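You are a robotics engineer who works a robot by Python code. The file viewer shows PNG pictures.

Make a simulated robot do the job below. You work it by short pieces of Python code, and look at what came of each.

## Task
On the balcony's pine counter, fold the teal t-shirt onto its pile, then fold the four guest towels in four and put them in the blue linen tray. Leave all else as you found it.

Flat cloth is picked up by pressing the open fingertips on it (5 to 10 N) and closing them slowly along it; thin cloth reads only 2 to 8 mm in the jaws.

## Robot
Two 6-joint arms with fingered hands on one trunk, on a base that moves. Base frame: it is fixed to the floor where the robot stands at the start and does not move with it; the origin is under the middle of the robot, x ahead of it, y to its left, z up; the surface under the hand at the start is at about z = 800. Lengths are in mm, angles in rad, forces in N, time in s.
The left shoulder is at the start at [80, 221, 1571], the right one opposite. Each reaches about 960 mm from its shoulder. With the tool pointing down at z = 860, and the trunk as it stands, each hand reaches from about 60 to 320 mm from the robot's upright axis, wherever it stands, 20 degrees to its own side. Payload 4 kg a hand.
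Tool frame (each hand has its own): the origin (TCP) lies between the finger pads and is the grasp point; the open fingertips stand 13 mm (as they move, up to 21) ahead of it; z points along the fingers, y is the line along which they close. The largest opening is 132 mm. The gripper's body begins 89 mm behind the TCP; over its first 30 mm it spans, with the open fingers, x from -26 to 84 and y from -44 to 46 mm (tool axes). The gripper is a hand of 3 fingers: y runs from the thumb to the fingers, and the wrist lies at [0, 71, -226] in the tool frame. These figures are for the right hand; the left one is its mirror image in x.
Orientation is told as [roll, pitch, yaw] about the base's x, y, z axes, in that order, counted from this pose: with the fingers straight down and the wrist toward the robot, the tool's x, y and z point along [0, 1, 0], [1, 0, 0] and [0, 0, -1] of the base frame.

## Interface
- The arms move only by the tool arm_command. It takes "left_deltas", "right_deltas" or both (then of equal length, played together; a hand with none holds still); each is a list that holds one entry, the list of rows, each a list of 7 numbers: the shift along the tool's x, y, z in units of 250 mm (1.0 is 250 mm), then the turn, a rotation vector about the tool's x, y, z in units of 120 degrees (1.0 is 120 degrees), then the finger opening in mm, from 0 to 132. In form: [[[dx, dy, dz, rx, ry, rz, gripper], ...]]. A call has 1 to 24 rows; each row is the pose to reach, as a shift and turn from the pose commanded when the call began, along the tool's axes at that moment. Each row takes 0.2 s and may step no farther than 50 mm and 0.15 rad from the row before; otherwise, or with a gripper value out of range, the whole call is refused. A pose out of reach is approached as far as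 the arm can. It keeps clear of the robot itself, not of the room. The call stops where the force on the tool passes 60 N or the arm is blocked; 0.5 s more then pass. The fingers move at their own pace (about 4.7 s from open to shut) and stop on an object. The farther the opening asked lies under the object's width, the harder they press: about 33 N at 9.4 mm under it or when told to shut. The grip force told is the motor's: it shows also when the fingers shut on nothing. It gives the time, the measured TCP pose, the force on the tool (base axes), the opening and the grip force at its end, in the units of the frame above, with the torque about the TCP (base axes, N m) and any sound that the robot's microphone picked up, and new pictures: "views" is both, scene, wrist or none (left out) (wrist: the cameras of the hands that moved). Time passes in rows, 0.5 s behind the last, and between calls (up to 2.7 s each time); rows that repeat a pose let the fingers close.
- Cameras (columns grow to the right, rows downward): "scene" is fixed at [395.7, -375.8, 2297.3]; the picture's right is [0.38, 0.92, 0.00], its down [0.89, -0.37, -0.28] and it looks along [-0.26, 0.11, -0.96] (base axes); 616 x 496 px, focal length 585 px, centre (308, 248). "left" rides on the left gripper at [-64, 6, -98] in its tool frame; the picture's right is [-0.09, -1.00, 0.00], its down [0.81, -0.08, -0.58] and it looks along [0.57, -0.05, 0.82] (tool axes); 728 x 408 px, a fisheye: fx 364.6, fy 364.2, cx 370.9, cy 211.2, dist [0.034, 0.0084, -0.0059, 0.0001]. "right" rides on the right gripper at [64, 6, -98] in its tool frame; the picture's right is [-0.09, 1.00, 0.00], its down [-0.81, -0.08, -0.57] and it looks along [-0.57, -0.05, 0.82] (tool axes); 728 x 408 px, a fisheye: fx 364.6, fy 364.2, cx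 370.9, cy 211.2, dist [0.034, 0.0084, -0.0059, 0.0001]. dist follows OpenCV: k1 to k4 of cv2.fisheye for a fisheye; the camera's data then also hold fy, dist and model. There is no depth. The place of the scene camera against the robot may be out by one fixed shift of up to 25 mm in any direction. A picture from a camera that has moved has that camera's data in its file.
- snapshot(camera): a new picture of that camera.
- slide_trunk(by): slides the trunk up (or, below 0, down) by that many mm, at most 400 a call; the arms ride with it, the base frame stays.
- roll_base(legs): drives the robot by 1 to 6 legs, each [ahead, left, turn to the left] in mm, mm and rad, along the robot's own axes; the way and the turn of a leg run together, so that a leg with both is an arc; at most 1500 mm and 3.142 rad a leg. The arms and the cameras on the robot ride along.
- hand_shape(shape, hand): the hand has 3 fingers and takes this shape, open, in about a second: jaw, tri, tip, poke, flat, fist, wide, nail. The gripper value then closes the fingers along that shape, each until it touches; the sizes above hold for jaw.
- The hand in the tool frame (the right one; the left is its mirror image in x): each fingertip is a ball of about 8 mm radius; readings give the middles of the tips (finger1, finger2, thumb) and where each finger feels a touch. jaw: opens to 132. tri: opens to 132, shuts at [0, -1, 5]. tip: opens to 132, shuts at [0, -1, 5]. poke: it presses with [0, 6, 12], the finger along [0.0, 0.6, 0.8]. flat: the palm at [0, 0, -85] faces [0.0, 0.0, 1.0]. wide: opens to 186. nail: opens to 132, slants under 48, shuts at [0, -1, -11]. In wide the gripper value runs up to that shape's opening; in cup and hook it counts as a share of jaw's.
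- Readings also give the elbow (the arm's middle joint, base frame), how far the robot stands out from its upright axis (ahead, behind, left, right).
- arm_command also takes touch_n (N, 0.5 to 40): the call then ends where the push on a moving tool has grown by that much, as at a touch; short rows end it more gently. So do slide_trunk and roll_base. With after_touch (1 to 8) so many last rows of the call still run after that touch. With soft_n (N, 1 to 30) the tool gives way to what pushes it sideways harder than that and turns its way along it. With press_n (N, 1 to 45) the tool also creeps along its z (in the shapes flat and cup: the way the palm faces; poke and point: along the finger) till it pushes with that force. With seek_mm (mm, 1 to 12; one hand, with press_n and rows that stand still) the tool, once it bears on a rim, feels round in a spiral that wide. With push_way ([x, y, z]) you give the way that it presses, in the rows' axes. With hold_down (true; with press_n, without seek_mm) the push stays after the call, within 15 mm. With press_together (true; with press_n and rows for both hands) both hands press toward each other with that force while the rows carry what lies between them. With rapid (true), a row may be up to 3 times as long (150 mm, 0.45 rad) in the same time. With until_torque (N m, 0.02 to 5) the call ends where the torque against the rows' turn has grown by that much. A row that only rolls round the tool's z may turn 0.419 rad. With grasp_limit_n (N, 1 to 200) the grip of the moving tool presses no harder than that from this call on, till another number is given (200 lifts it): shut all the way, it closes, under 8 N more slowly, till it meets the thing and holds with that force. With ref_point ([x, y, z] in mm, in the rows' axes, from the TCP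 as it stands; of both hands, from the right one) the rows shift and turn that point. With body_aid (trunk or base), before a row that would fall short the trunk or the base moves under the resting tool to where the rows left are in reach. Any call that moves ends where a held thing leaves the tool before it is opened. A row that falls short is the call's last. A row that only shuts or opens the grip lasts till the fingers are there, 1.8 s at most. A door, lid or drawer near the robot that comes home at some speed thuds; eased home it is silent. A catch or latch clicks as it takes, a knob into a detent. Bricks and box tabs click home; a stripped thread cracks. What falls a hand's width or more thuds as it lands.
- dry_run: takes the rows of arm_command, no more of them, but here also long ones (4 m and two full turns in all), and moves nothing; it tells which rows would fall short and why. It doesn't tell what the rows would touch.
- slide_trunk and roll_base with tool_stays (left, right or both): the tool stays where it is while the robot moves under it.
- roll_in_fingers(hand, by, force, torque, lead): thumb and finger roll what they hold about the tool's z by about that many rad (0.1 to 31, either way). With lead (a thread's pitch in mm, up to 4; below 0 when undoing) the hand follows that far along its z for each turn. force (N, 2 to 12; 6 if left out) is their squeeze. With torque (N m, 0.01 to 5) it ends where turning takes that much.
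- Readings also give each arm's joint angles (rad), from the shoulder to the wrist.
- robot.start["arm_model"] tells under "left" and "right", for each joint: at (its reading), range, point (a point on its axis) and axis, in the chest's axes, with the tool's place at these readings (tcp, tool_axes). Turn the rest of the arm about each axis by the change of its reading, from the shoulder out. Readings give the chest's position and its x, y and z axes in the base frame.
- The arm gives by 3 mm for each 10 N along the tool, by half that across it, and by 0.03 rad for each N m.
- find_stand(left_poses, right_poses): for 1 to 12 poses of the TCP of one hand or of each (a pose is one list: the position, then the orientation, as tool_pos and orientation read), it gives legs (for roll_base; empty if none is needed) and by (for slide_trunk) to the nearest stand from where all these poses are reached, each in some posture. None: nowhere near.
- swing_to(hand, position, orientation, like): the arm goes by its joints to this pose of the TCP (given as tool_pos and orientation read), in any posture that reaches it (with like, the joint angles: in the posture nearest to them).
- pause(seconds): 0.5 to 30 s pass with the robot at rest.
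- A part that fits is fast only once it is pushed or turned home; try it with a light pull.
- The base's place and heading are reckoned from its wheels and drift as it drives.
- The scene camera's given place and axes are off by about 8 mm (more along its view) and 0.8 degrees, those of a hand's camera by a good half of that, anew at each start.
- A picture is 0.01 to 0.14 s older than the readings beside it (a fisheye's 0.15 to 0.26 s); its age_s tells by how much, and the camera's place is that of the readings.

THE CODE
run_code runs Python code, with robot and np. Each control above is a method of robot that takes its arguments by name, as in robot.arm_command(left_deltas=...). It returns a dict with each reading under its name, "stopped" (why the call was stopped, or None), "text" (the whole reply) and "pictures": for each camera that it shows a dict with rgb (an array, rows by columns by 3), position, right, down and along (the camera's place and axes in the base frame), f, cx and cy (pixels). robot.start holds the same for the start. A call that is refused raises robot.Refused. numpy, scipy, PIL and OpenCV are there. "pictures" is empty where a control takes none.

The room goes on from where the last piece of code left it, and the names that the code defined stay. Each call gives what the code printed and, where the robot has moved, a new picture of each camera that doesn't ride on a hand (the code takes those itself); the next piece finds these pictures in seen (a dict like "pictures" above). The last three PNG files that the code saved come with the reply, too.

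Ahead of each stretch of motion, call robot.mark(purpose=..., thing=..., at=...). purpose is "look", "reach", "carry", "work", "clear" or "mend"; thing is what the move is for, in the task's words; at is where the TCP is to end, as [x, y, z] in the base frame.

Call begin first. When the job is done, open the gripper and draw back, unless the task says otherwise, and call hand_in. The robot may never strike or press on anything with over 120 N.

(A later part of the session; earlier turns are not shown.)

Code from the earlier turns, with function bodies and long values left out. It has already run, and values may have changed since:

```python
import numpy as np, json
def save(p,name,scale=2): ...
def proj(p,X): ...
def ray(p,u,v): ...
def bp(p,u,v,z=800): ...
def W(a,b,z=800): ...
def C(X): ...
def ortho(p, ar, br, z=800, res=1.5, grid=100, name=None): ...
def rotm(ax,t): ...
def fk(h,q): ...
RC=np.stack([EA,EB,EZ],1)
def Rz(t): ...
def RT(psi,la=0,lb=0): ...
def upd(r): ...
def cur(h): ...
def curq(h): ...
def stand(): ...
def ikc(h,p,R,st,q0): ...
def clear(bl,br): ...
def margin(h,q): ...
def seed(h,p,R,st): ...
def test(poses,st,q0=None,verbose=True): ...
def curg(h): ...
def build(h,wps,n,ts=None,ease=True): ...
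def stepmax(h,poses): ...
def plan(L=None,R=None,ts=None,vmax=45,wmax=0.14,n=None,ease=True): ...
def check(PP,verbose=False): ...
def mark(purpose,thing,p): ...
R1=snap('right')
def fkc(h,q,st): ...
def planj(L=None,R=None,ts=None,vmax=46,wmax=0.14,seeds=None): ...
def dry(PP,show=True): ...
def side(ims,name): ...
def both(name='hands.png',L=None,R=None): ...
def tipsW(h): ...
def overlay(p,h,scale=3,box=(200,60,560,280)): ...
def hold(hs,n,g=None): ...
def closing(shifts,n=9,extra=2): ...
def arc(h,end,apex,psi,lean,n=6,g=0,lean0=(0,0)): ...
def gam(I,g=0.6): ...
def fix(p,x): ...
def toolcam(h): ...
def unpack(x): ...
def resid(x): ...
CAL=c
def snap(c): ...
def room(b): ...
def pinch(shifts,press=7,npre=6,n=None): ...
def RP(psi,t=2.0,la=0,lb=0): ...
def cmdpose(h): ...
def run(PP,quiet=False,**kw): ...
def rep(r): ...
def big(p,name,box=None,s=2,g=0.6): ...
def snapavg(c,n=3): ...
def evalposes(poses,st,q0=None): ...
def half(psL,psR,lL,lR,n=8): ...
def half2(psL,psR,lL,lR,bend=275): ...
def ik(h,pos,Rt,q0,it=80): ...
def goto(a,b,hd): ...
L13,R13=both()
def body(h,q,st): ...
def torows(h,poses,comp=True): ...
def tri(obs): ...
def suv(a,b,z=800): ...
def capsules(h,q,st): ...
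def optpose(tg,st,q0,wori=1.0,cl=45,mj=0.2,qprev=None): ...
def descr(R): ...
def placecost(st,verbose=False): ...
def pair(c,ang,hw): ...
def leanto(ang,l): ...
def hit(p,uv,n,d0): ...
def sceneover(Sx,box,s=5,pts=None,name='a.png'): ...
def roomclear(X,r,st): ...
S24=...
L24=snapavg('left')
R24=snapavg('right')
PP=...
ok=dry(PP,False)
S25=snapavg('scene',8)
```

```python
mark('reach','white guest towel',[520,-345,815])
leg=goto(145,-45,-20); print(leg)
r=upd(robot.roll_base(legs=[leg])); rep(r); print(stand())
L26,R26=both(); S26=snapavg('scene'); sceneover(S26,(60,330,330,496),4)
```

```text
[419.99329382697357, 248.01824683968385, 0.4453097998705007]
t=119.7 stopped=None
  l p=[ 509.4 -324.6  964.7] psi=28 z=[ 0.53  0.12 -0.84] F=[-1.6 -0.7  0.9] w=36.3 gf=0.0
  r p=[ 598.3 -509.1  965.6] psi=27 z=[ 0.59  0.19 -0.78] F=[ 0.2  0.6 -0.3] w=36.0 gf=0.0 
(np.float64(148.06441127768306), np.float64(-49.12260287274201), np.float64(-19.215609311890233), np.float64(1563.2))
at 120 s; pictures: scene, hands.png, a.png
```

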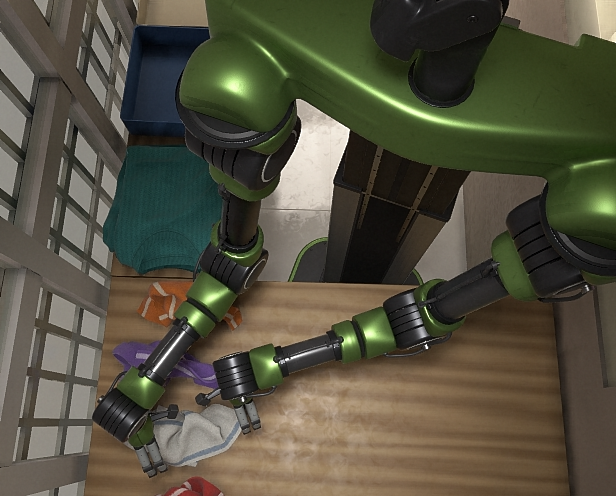

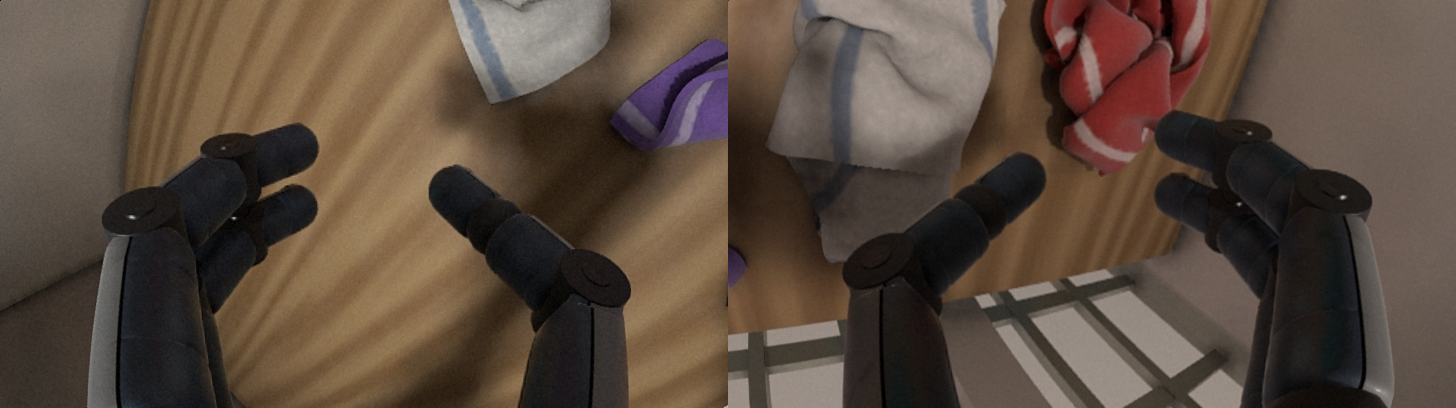

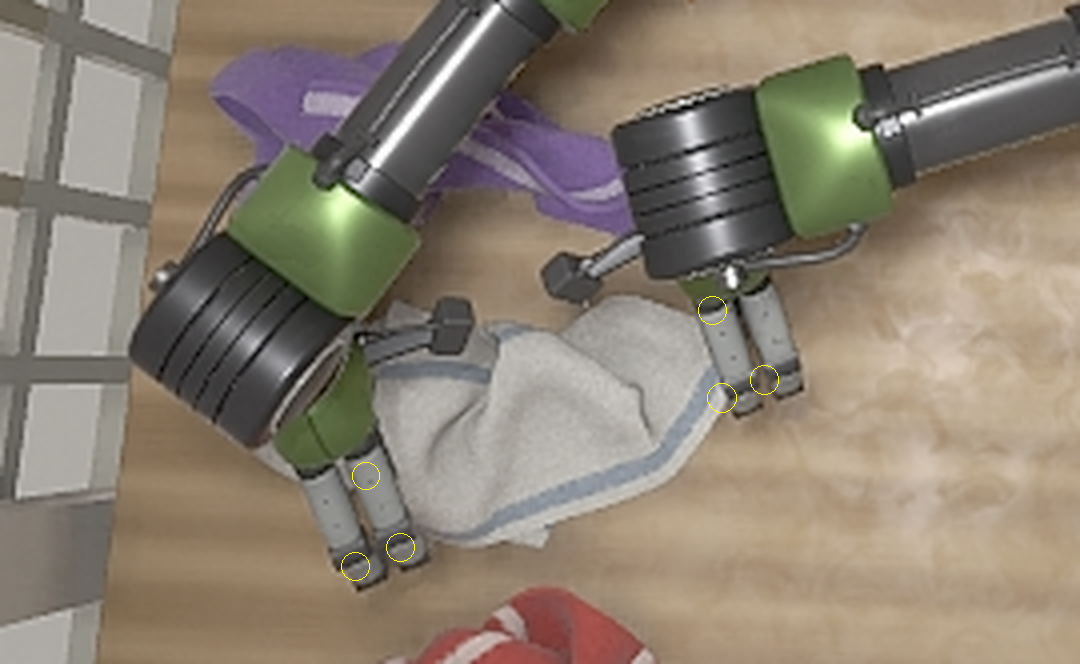

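```python
L26=snapavg('left'); R26=snapavg('right')
print('C1 L',C(bp(L26,491,103,804)).round(),'purple',C(bp(L26,611,122,804)).round())
def s25(a,b,z=820): return proj(S25,W(a,b,z))+0.5
print('C1 scene',C(bp(S25,*(s25(513,-328)-0.5),804)).round(),'purple',C(bp(S25,*(s25(449,-372)-0.5),804)).round())
print(tri([(R26,(39,148)),(S25,s25(490,-543))]))
print(tri([(R26,(231,171)),(S25,s25(608,-548))]))
big(R26,'a.png',(0,0,480,300),3)
```

```text
C1 L [ 516. -337.  804.] purple [ 448. -383.  804.]
C1 scene [ 513. -330.  804.] purple [ 448. -374.  804.]
(array([ 492.2, -531.5,  874.1]), [2.5, 2.5])
(array([ 602.2, -548.3,  850.5]), [8.7, 8.7])
at 120 s; pictures: a.png
```

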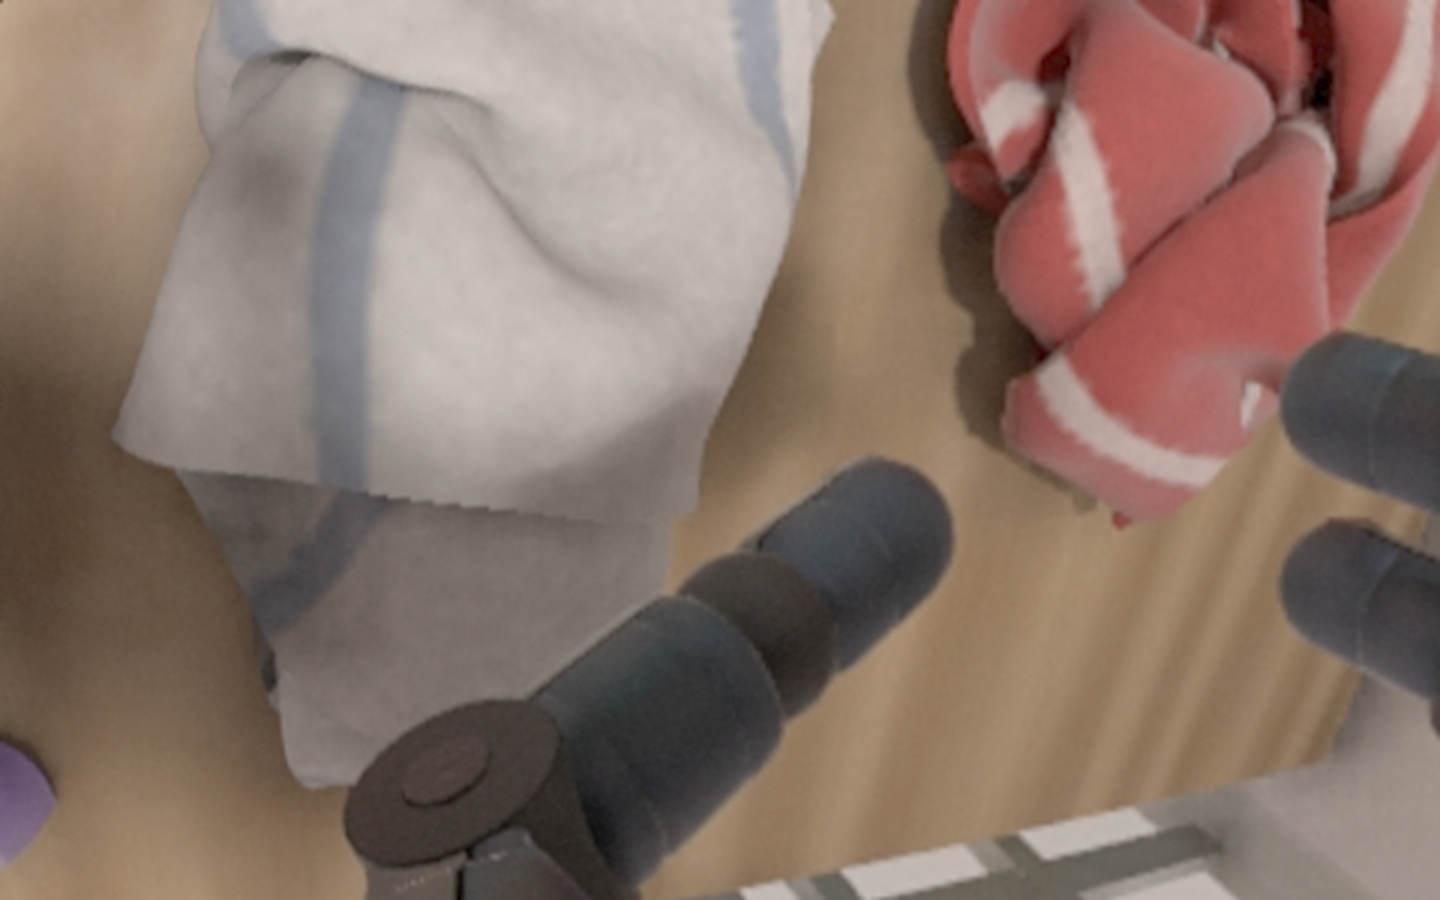

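```python
def U(ang): return np.array([np.cos(np.radians(ang)),np.sin(np.radians(ang)),0])
r=upd(robot.slide_trunk(by=-45))
tp=np.array([516,-337,0])+24*U(-33)+27*U(-121)
PP=planj(L=[([tp[0],tp[1],865],RP(59,1),40)],R=[([600,-540,945],RT(35,-36,-12),45)])
w=check(PP)
if dry(PP,False):
    r=run(PP); L27,R27=both(); print(r['left_fingertips'])
    gam(ortho(L27,(430,620),(-480,-280),z=805,res=0.3,grid=50),0.8).save('b.png')
```

```text
left path [(509, -335, 903), (510, -342, 893), (511, -350, 883), (513, -357, 875), (516, -364, 870), (519, -369, 867), (522, -373, 865)] minz 865
right path [(599, -515, 927), (599, -519, 930), (599, -524, 933), (600, -529, 937), (600, -534, 940), (600, -537, 943), (600, -540, 945)] minz 924
rows 8 {'e': 0.09, 'clr': 33.66, 'm': 0.41, 'L': 246.0, 'B': 346.0, 'W': 94.0, 'Z': 137.0, 'dq': 0.09} {'left': array([-0.7,  0.4,  0.9,  0.7, -1.1,  1.9]), 'right': array([ 0.3,  0.2,  1.5, -0.1, -1.6, -1.2])}
t=123.0 stopped=None
  l p=[ 521.7 -373.1  864.4] psi=59 z=[ 0.01  0.01 -1.  ] F=[-0.8  0.3  0. ] w=39.6 gf=0.0
  r p=[ 600.4 -540.3  944.5] psi=39 z=[ 0.58  0.19 -0.79] F=[ 0.2  0.8 -0.5] w=44.7 gf=0.0 
[[-12.2, 27.7, 5.6], [11.7, 27.7, 4.6], [-1.5, -28.7, 3.7]]
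at 123 s; pictures: scene, hands.png, b.png
```

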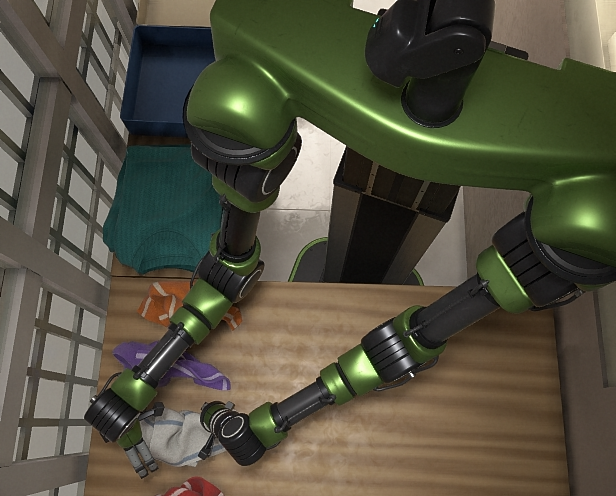

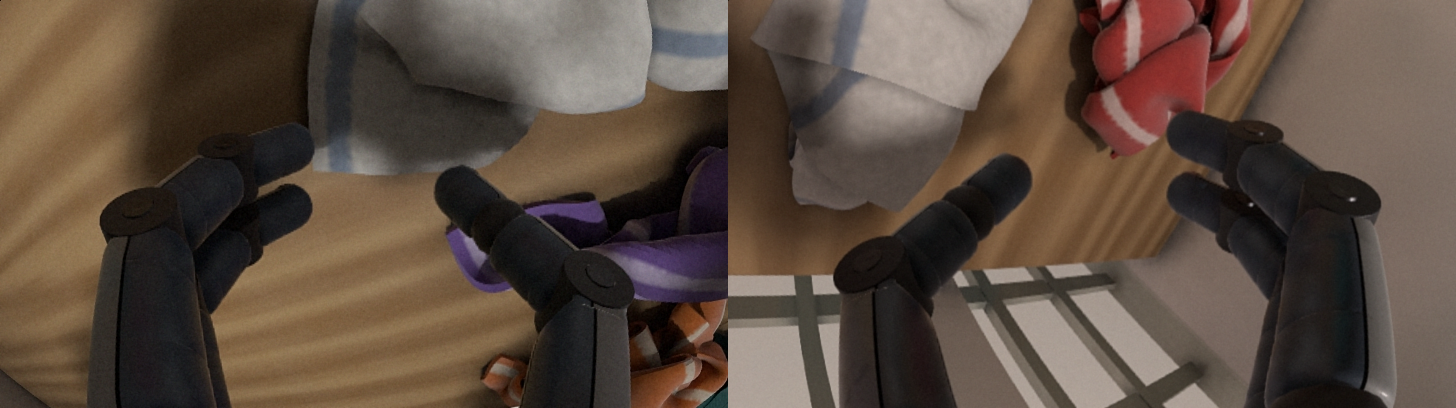

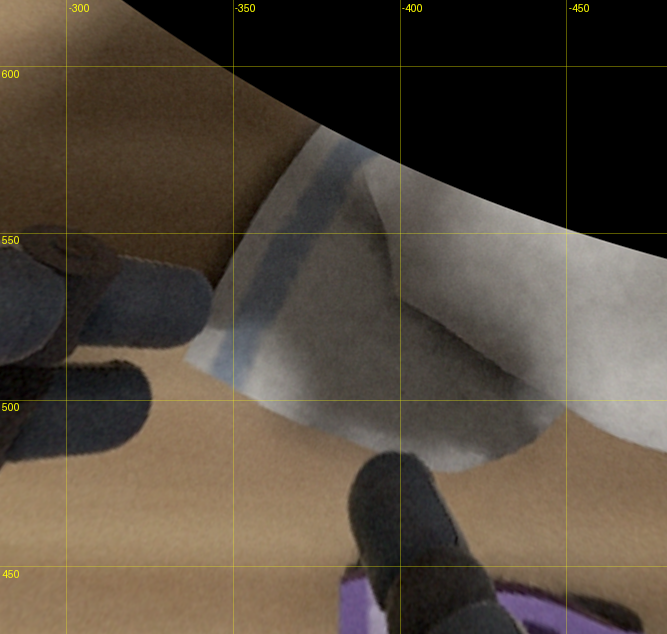

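```python
tp=np.array([513,-335,0])+22*U(-27)+24*U(-117)
PP=plan(L=[([tp[0],tp[1],822],RP(63,0.5),37)],vmax=18)
r=run(PP)
r=run(hold(['left'],5),press_n=7); print(r['left_moment']); La=snap('left')
r=run(closing({'left':(0,0)},n=8),press_n=7); Lb=snap('left'); both(L=La,R=Lb); print(r['left_fingertips'])
```

```text
t=124.4 stopped=None
  l p=[ 522.  -366.2  822.9] psi=63 z=[-0.    0.01 -1.  ] F=[-0.1 -0.3 -0.1] w=36.6 gf=0.1
  r p=[ 600.3 -540.3  944.2] psi=39 z=[ 0.58  0.19 -0.79] F=[ 0.2  0.8 -0.4] w=44.7 gf=0.1 
t=126.1 stopped=None
  l p=[ 522.2 -367.4  816.4] psi=63 z=[-0.    0.01 -1.  ] F=[-0.8  1.2  6.7] w=38.1 gf=0.0
  r p=[ 600.2 -539.9  944.3] psi=39 z=[ 0.58  0.19 -0.79] F=[ 0.1  0.9 -0.4] w=44.7 gf=0.1 
[0.04, 0.01, 0.0]
t=130.0 stopped=None
  l p=[ 522.  -366.7  813.5] psi=63 z=[ 0.    0.01 -1.  ] F=[-0.6  0.3  6.5] w=12.9 gf=33.2
  r p=[ 600.3 -540.1  944.4] psi=39 z=[ 0.58  0.19 -0.79] F=[ 0.3  0.9 -0.7] w=44.7 gf=0.1 
[[-12.2, 11.2, 3.7], [12.3, 9.9, 2.6], [0.7, -6.1, -0.3]]
at 130 s; pictures: scene, hands.png
```

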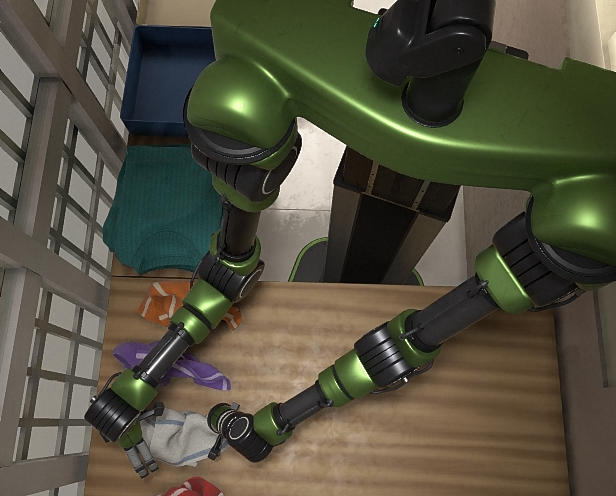

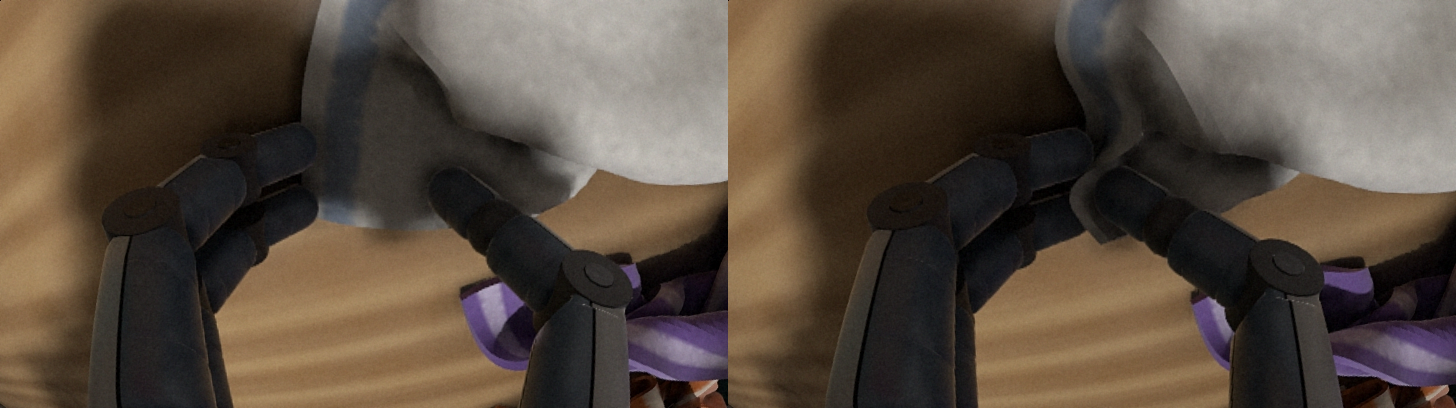

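```python
mark('work','white guest towel',[520,-20,960])
PP=plan(L=[([521,-345,870],RT(60,-3),0),([520,-220,940],RT(48,-14),0),([520,-20,965],RT(28,-26),0)],ts=[70,220,420],n=16)
w=check(PP)
if dry(PP,False):
    r=run(PP); L28,R28=both(); S28=snapavg('scene')
    gam(ortho(S28,(380,700),(-480,40),z=820,res=0.4,grid=50),0.8).save('b.png')
```

```text
rows 16 {'e': 0.03, 'clr': 90.95, 'm': 0.26, 'L': 179.0, 'B': 348.0, 'W': 95.0, 'Z': 101.0, 'dq': 0.15} {'left': array([-0.2, -0.4,  2.2,  0.4, -1.7,  1.1])}
t=133.7 stopped=None
  l p=[521.  -19.2 964. ] psi=30 z=[ 0.43 -0.01 -0.9 ] F=[-0.7 -1.2  0.2] w=10.8 gf=32.9
  r p=[ 599.8 -539.8  944.6] psi=39 z=[ 0.58  0.19 -0.79] F=[ 0.2  1.  -1. ] w=44.7 gf=0.2
at 134 s; pictures: scene, hands.png, b.png
```

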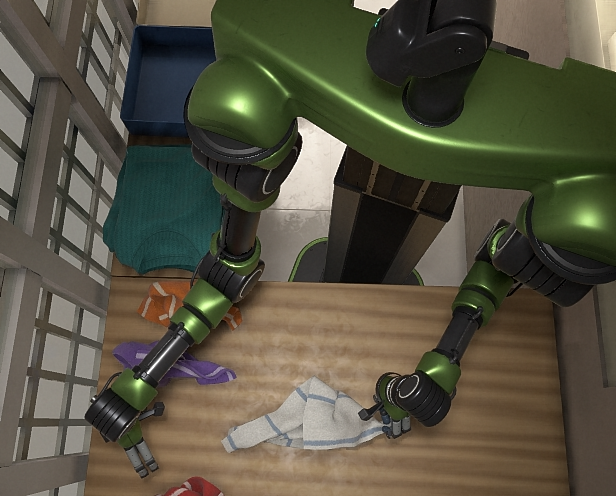

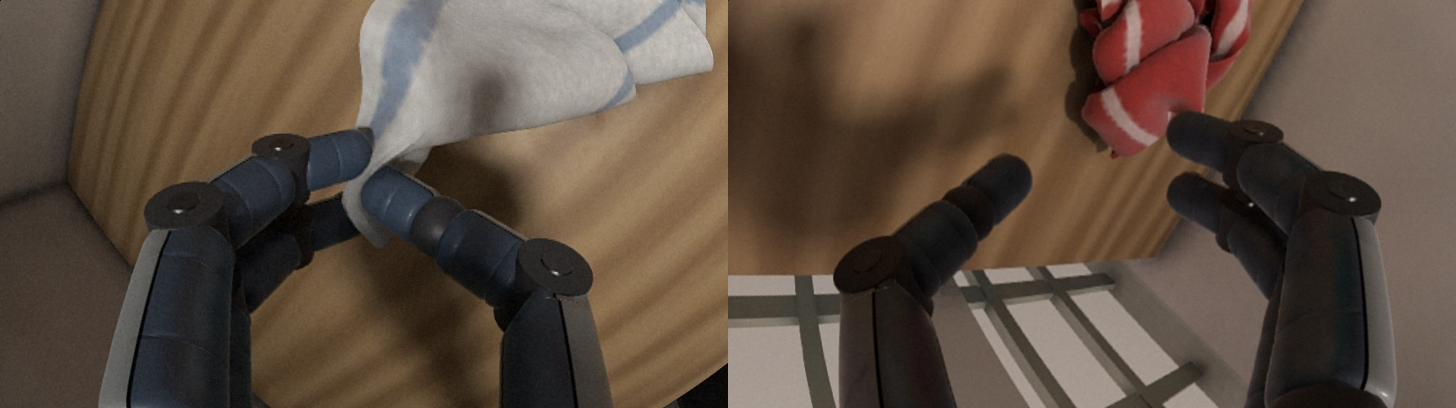

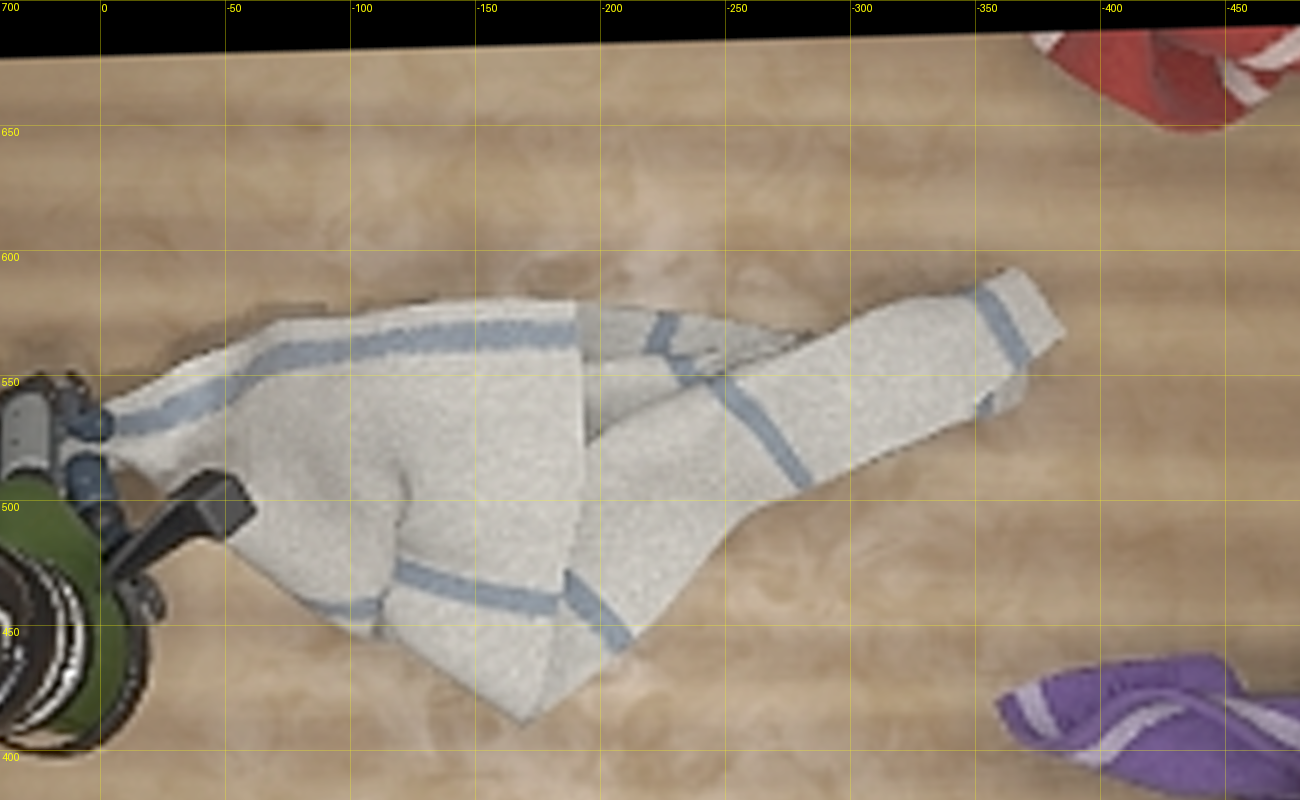

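```python
mark('reach','white guest towel',[570,-190,820])
PP=planj(R=[([580,-265,905],RT(158),45)],wmax=0.2)
w=check(PP)
if dry(PP,False):
    r=run(PP,rapid=True); R29=snapavg('right'); big(R29,'a.png',(100,0,728,350),2.3,0.75)
```

```text
right path [(609, -502, 940), (614, -458, 933), (613, -407, 925), (605, -357, 916), (595, -318, 909), (587, -291, 905), (582, -273, 905)] minz 905
rows 15 {'e': 0.0, 'clr': 96.79, 'm': 0.45, 'L': 180.0, 'B': 331.0, 'W': 109.0, 'Z': 175.0, 'dq': 0.12} {'right': array([-0.5, -0. ,  1.7, -0.4, -1. , -2.6])}
t=138.4 stopped=None
  l p=[520.7 -18.4 963.7] psi=31 z=[ 0.44 -0.   -0.9 ] F=[-0.8 -1.6 -0.2] w=10.8 gf=33.0
  r p=[ 579.3 -265.   903.8] psi=158 z=[ 0. -0. -1.] F=[ 0.2 -0.1  0.3] w=44.7 gf=0.0
at 138 s; pictures: scene, a.png
```

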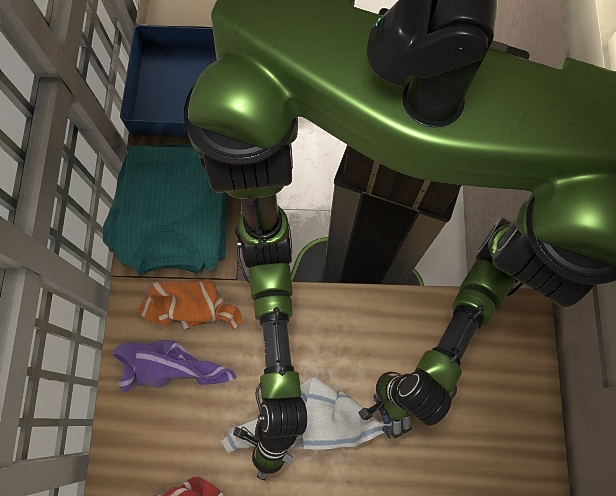

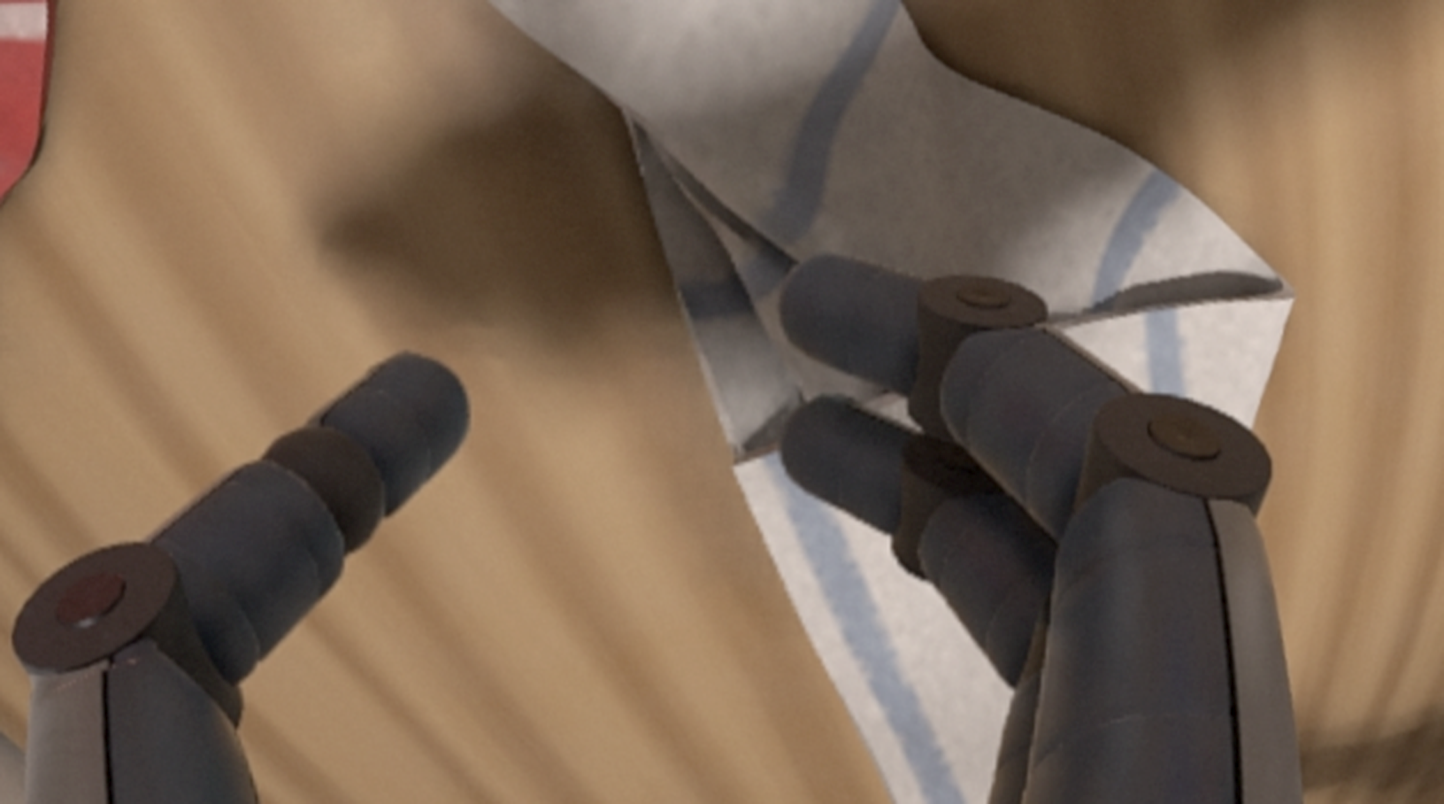

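```python
OFF=np.array([2.,-8,0])
def shifted(p,off): q=dict(p); q['position']=p['position']+RC@off; return q
def snap(c):
    r=robot.snapshot(camera=c); p=fix(r['pictures'][c],CAL[c])
    return shifted(p,OFF) if c=='scene' else p
def ouv(p,a,b,z): return proj(p,W(a,b,z))+0.5
S28s=shifted(S28,OFF)
def crop2(x,y,box=(100,0),s=2.3): return (box[0]+x/s,box[1]+y/s)
print('C2',tri([(R29,crop2(735,466)),(S28s,ouv(S28,580,-190,820))]))
print('fold',tri([(R29,crop2(1292,299)),(S28s,ouv(S28,412,-170,820))]))
print('stripe2',tri([(R29,crop2(1162,309)),(S28s,ouv(S28,458,-182,820))]))
print('under stripe',tri([(R29,crop2(688,302)),(S28s,ouv(S28,575,-226,820))]))
```

```text
C2 (array([ 581.8, -198. ,  828.8]), [0.2, 0.2])
fold (array([ 415.5, -177. ,  823.8]), [1.5, 1.5])
stripe2 (array([ 460.2, -190. ,  823.9]), [0.0, 0.0])
under stripe (array([ 577.5, -234.4,  804.2]), [0.4, 0.4])
at 138 s; pictures: none, as the robot has not moved
```

```python
for xy in [(735,466),(760,525),(790,590),(830,680)]: print(hit(R29,crop2(*xy),[1,0,0],582))
Rg=RT(176,35,0)
g=np.array([566,-176,837.])
PP=plan(R=[(g+[32,-25,42],RT(170,25,0),50),(g+[12,0,6],Rg,50),(g,Rg,50)],ts=[5,9,11],n=11)
w=check(PP); ok=dry(PP,False)
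```

```text
[ 582. -197.  828.]
[ 582. -181.  835.]
[ 582. -160.  839.]
[ 582. -127.  846.]
rows 11 {'e': 0.07, 'clr': 66.5, 'm': 0.15, 'L': 178.0, 'B': 266.0, 'W': 364.0, 'Z': 88.0, 'dq': 0.15} {'right': array([-0.6,  0.4,  0.9, -0.1, -1.2, -2.8])}
at 138 s; pictures: scene
```

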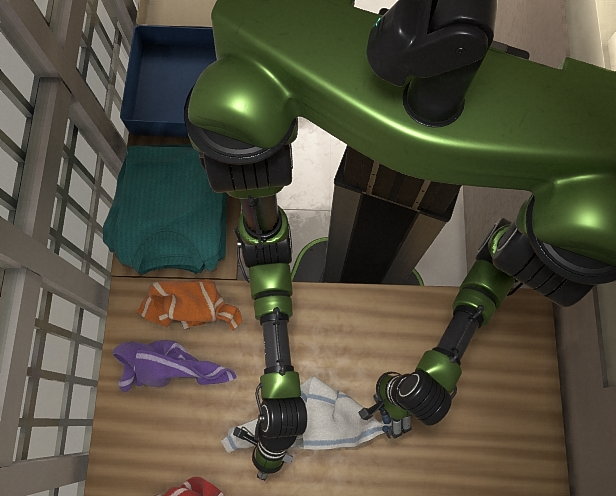

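```python
r=run(PP); Ra=snap('right')
r=run(closing({'right':(0,0)},n=9)); Rb=snap('right'); both(L=Ra,R=Rb)
```

```text
t=140.9 stopped=None
  l p=[521.  -18.3 963.6] psi=31 z=[ 0.44 -0.   -0.9 ] F=[-1.1 -1.3 -0.1] w=10.8 gf=32.7
  r p=[ 566.3 -176.2  836.7] psi=175 z=[-0.57  0.   -0.82] F=[-0.1  0.3  0.3] w=49.5 gf=0.0 
t=143.7 stopped=None
  l p=[521.  -18.3 963.6] psi=31 z=[ 0.44 -0.   -0.9 ] F=[-1.2 -1.4 -0.2] w=10.8 gf=33.1
  r p=[ 566.5 -176.1  836.8] psi=175 z=[-0.57  0.   -0.82] F=[-0.   0.3  0.5] w=16.5 gf=33.6
at 144 s; pictures: scene, hands.png
```

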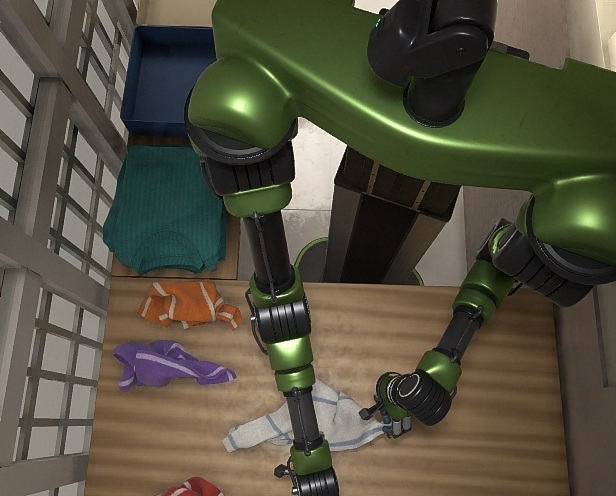

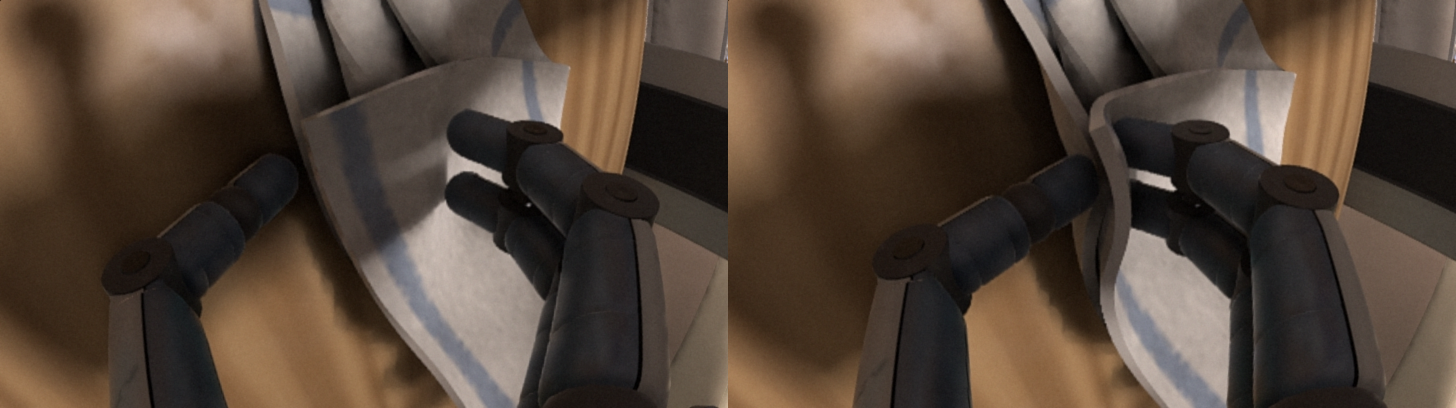

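```python
Rb=snapavg('right')
side([big(Ra,None,(220,0,520,330),2.6,0.65),big(Rb,None,(220,0,520,330),2.6,0.65)],'a.png')
```

```text
at 144 s; pictures: a.png
```

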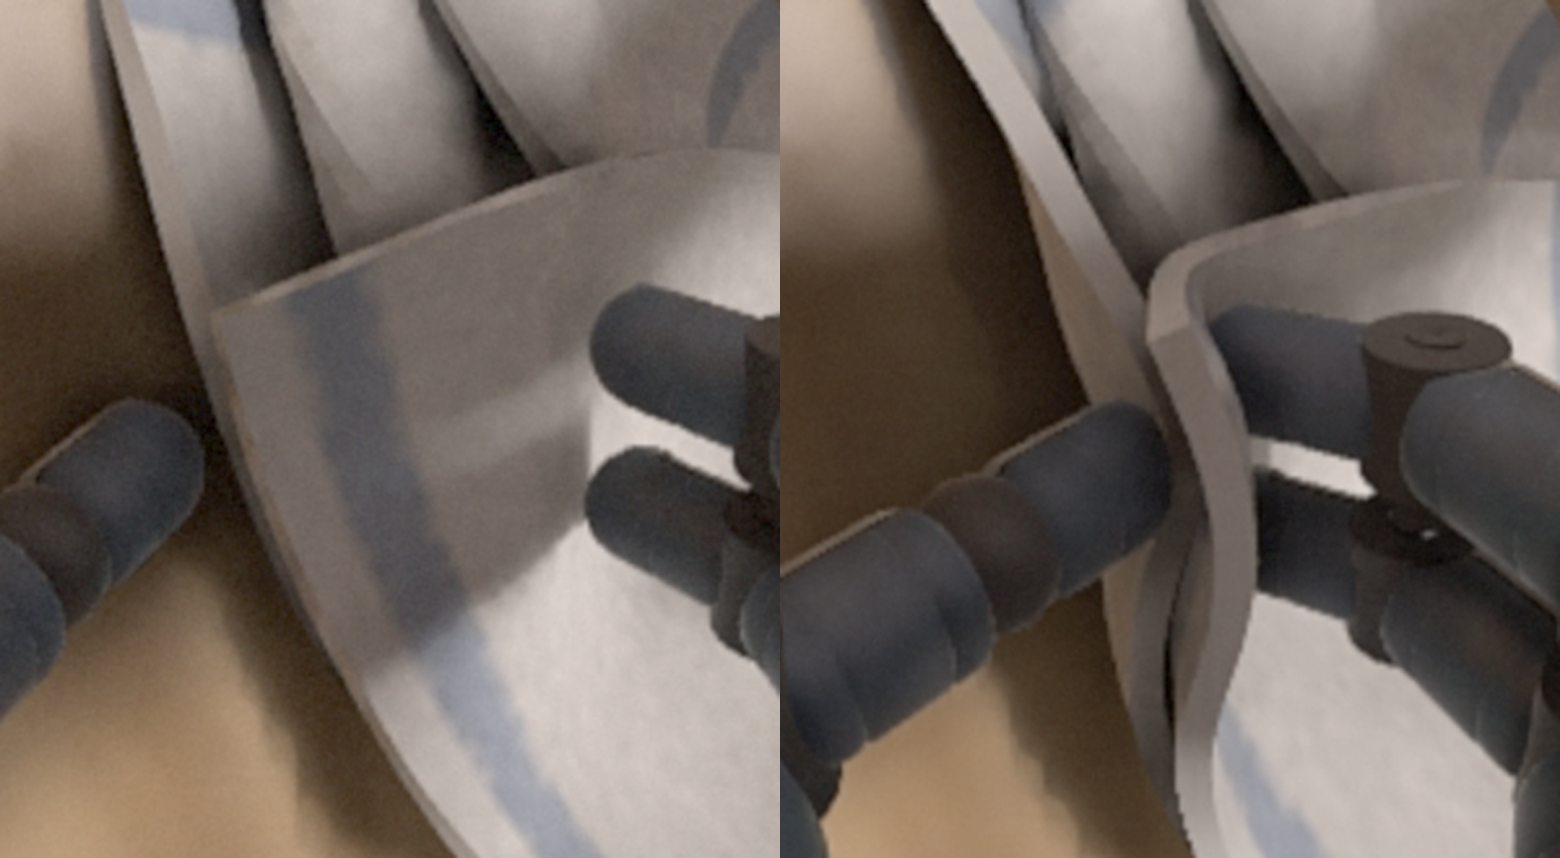

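```python
mark('mend','white guest towel',[566,-182,840])
def RL(psi,l): # lean l deg toward the thumb (negative: toward the fingers)
    return RP(psi,l)
pr,Rr=cur('right'); Rg=RL(112,35)
PP=plan(R=[(pr+[3,0,0],Rr,46),(pr+[22,-6,24],RT(168,33,-4),46),([580,-212,882],Rg,46)],ts=[5,8,17],n=17,ease=False)
w=check(PP)
if dry(PP,False):
    r=run(PP); R30=snapavg('right'); S30=snapavg('scene'); big(R30,'a.png',(150,0,650,330),2.6,0.7)
    gam(ortho(S30,(470,650),(-300,-80),z=825,res=0.25,grid=50),0.8).save('b.png')
```

```text
rows 17 {'e': 0.17, 'clr': 67.55, 'm': 0.15, 'L': 177.0, 'B': 261.0, 'W': 364.0, 'Z': 88.0, 'dq': 0.09} {'right': array([-0.3,  0.2,  1.3, -0.1, -1.5, -1.9])}
t=148.4 stopped=None
  l p=[521.  -18.3 963.6] psi=31 z=[ 0.44 -0.   -0.9 ] F=[-1.3 -1.6 -0.1] w=10.8 gf=33.6
  r p=[ 580.1 -211.8  882.5] psi=112 z=[-0.22  0.53 -0.82] F=[-0.   0.5 -0.6] w=46.8 gf=0.1
at 148 s; pictures: scene, a.png, b.png
```

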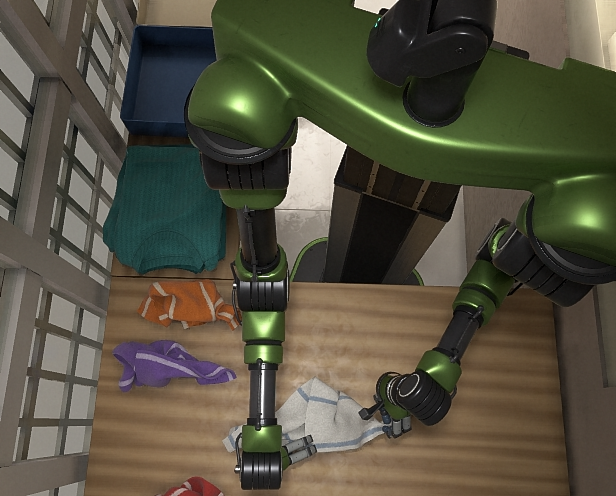

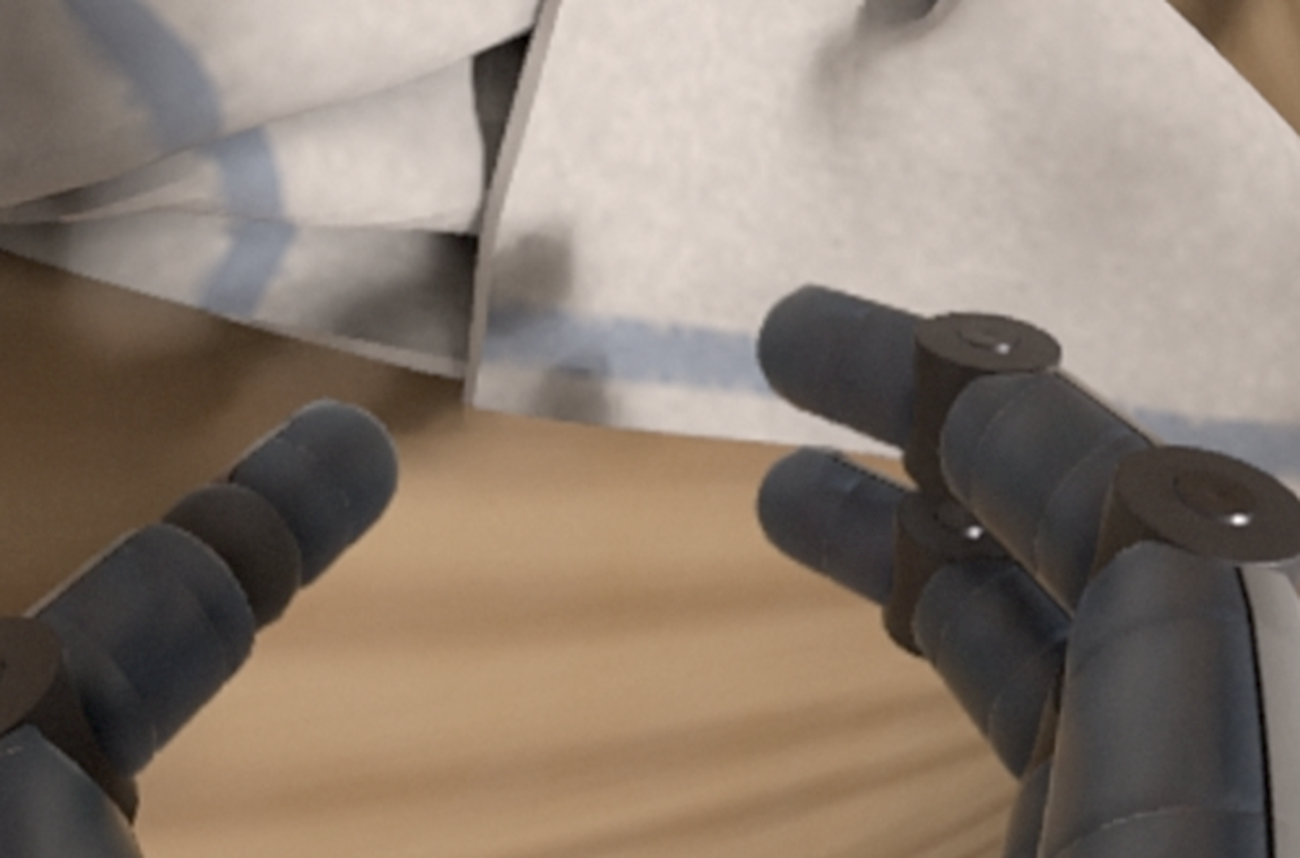

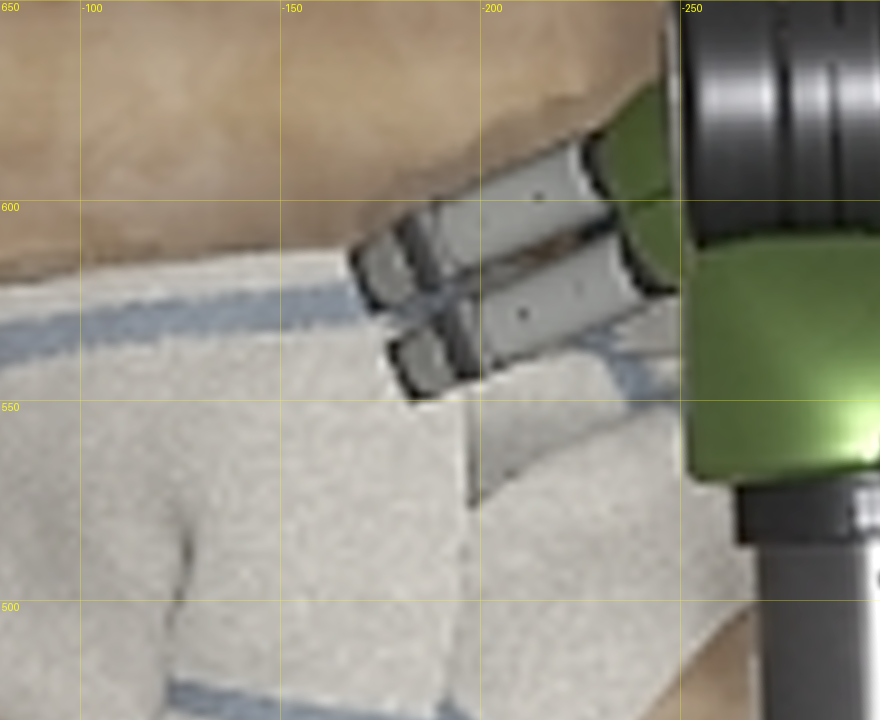

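```python
c3=lambda x,y:crop2(x,y,(150,0),2.6)
for xy in [(470,408),(485,240),(548,5),(750,440)]: print(xy,hit(R30,c3(*xy),[0,1,0],-198),hit(R30,c3(*xy),[1,0,0],588))
for xy in [(230,316),(460,378),(470,232),(290,225)]: print('under',xy,[hit(R30,c3(*xy),[0,0,1],z) for z in (804,812,820)])
print(RC.T@R30['position'])
```

```text
(470, 408) [ 589. -198.  836.] [ 588. -201.  840.]
(485, 240) [ 561. -198.  829.] [588. -31. 556.]
(548, 5) [ 520. -198.  832.] [ 588. -413. 1177.]
(750, 440) [ 572. -198.  897.] [ 588. -143.  851.]
under (230, 316) [array([ 583., -233.,  804.]), array([ 581., -235.,  812.]), array([ 579., -237.,  820.])]
under (460, 378) [array([ 593., -182.,  804.]), array([ 591., -187.,  812.]), array([ 588., -192.,  820.])]
under (470, 232) [array([ 562., -186.,  804.]), array([ 562., -191.,  812.]), array([ 561., -196.,  820.])]
under (290, 225) [array([ 565., -224.,  804.]), array([ 565., -227.,  812.]), array([ 564., -230.,  820.])]
[ 547.02393462 -283.52505834  969.62955875]
at 148 s; pictures: none, as the robot has not moved
```

```python
g=np.array([567,-185,842.])
PP=plan(R=[(g+[3,-10,4],Rg,46),(g,Rg,46)],ts=[4,6],n=6)
r=run(PP); Ra=snap('right')
r=run(closing({'right':(0,0)},n=9)); Rb=snap('right'); side([big(Ra,None,(200,0,540,330),2.3,0.65),big(Rb,None,(200,0,540,330),2.3,0.65)],'a.png')
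```

```text
t=149.9 stopped=None
  l p=[520.9 -18.3 963.6] psi=31 z=[ 0.44 -0.   -0.9 ] F=[-1.3 -1.3 -0.1] w=10.8 gf=33.7
  r p=[ 566.3 -185.5  841.7] psi=112 z=[-0.22  0.53 -0.82] F=[ 0.1 -0.3 -0.7] w=46.8 gf=0.1 
t=153.5 stopped=None
  l p=[520.9 -18.3 963.6] psi=31 z=[ 0.44 -0.   -0.9 ] F=[-1.3 -1.6 -0.1] w=10.8 gf=33.2
  r p=[ 566.5 -185.4  841.8] psi=112 z=[-0.22  0.53 -0.82] F=[-0.1 -0.2 -0.7] w=9.3 gf=32.6
at 154 s; pictures: scene, a.png
```

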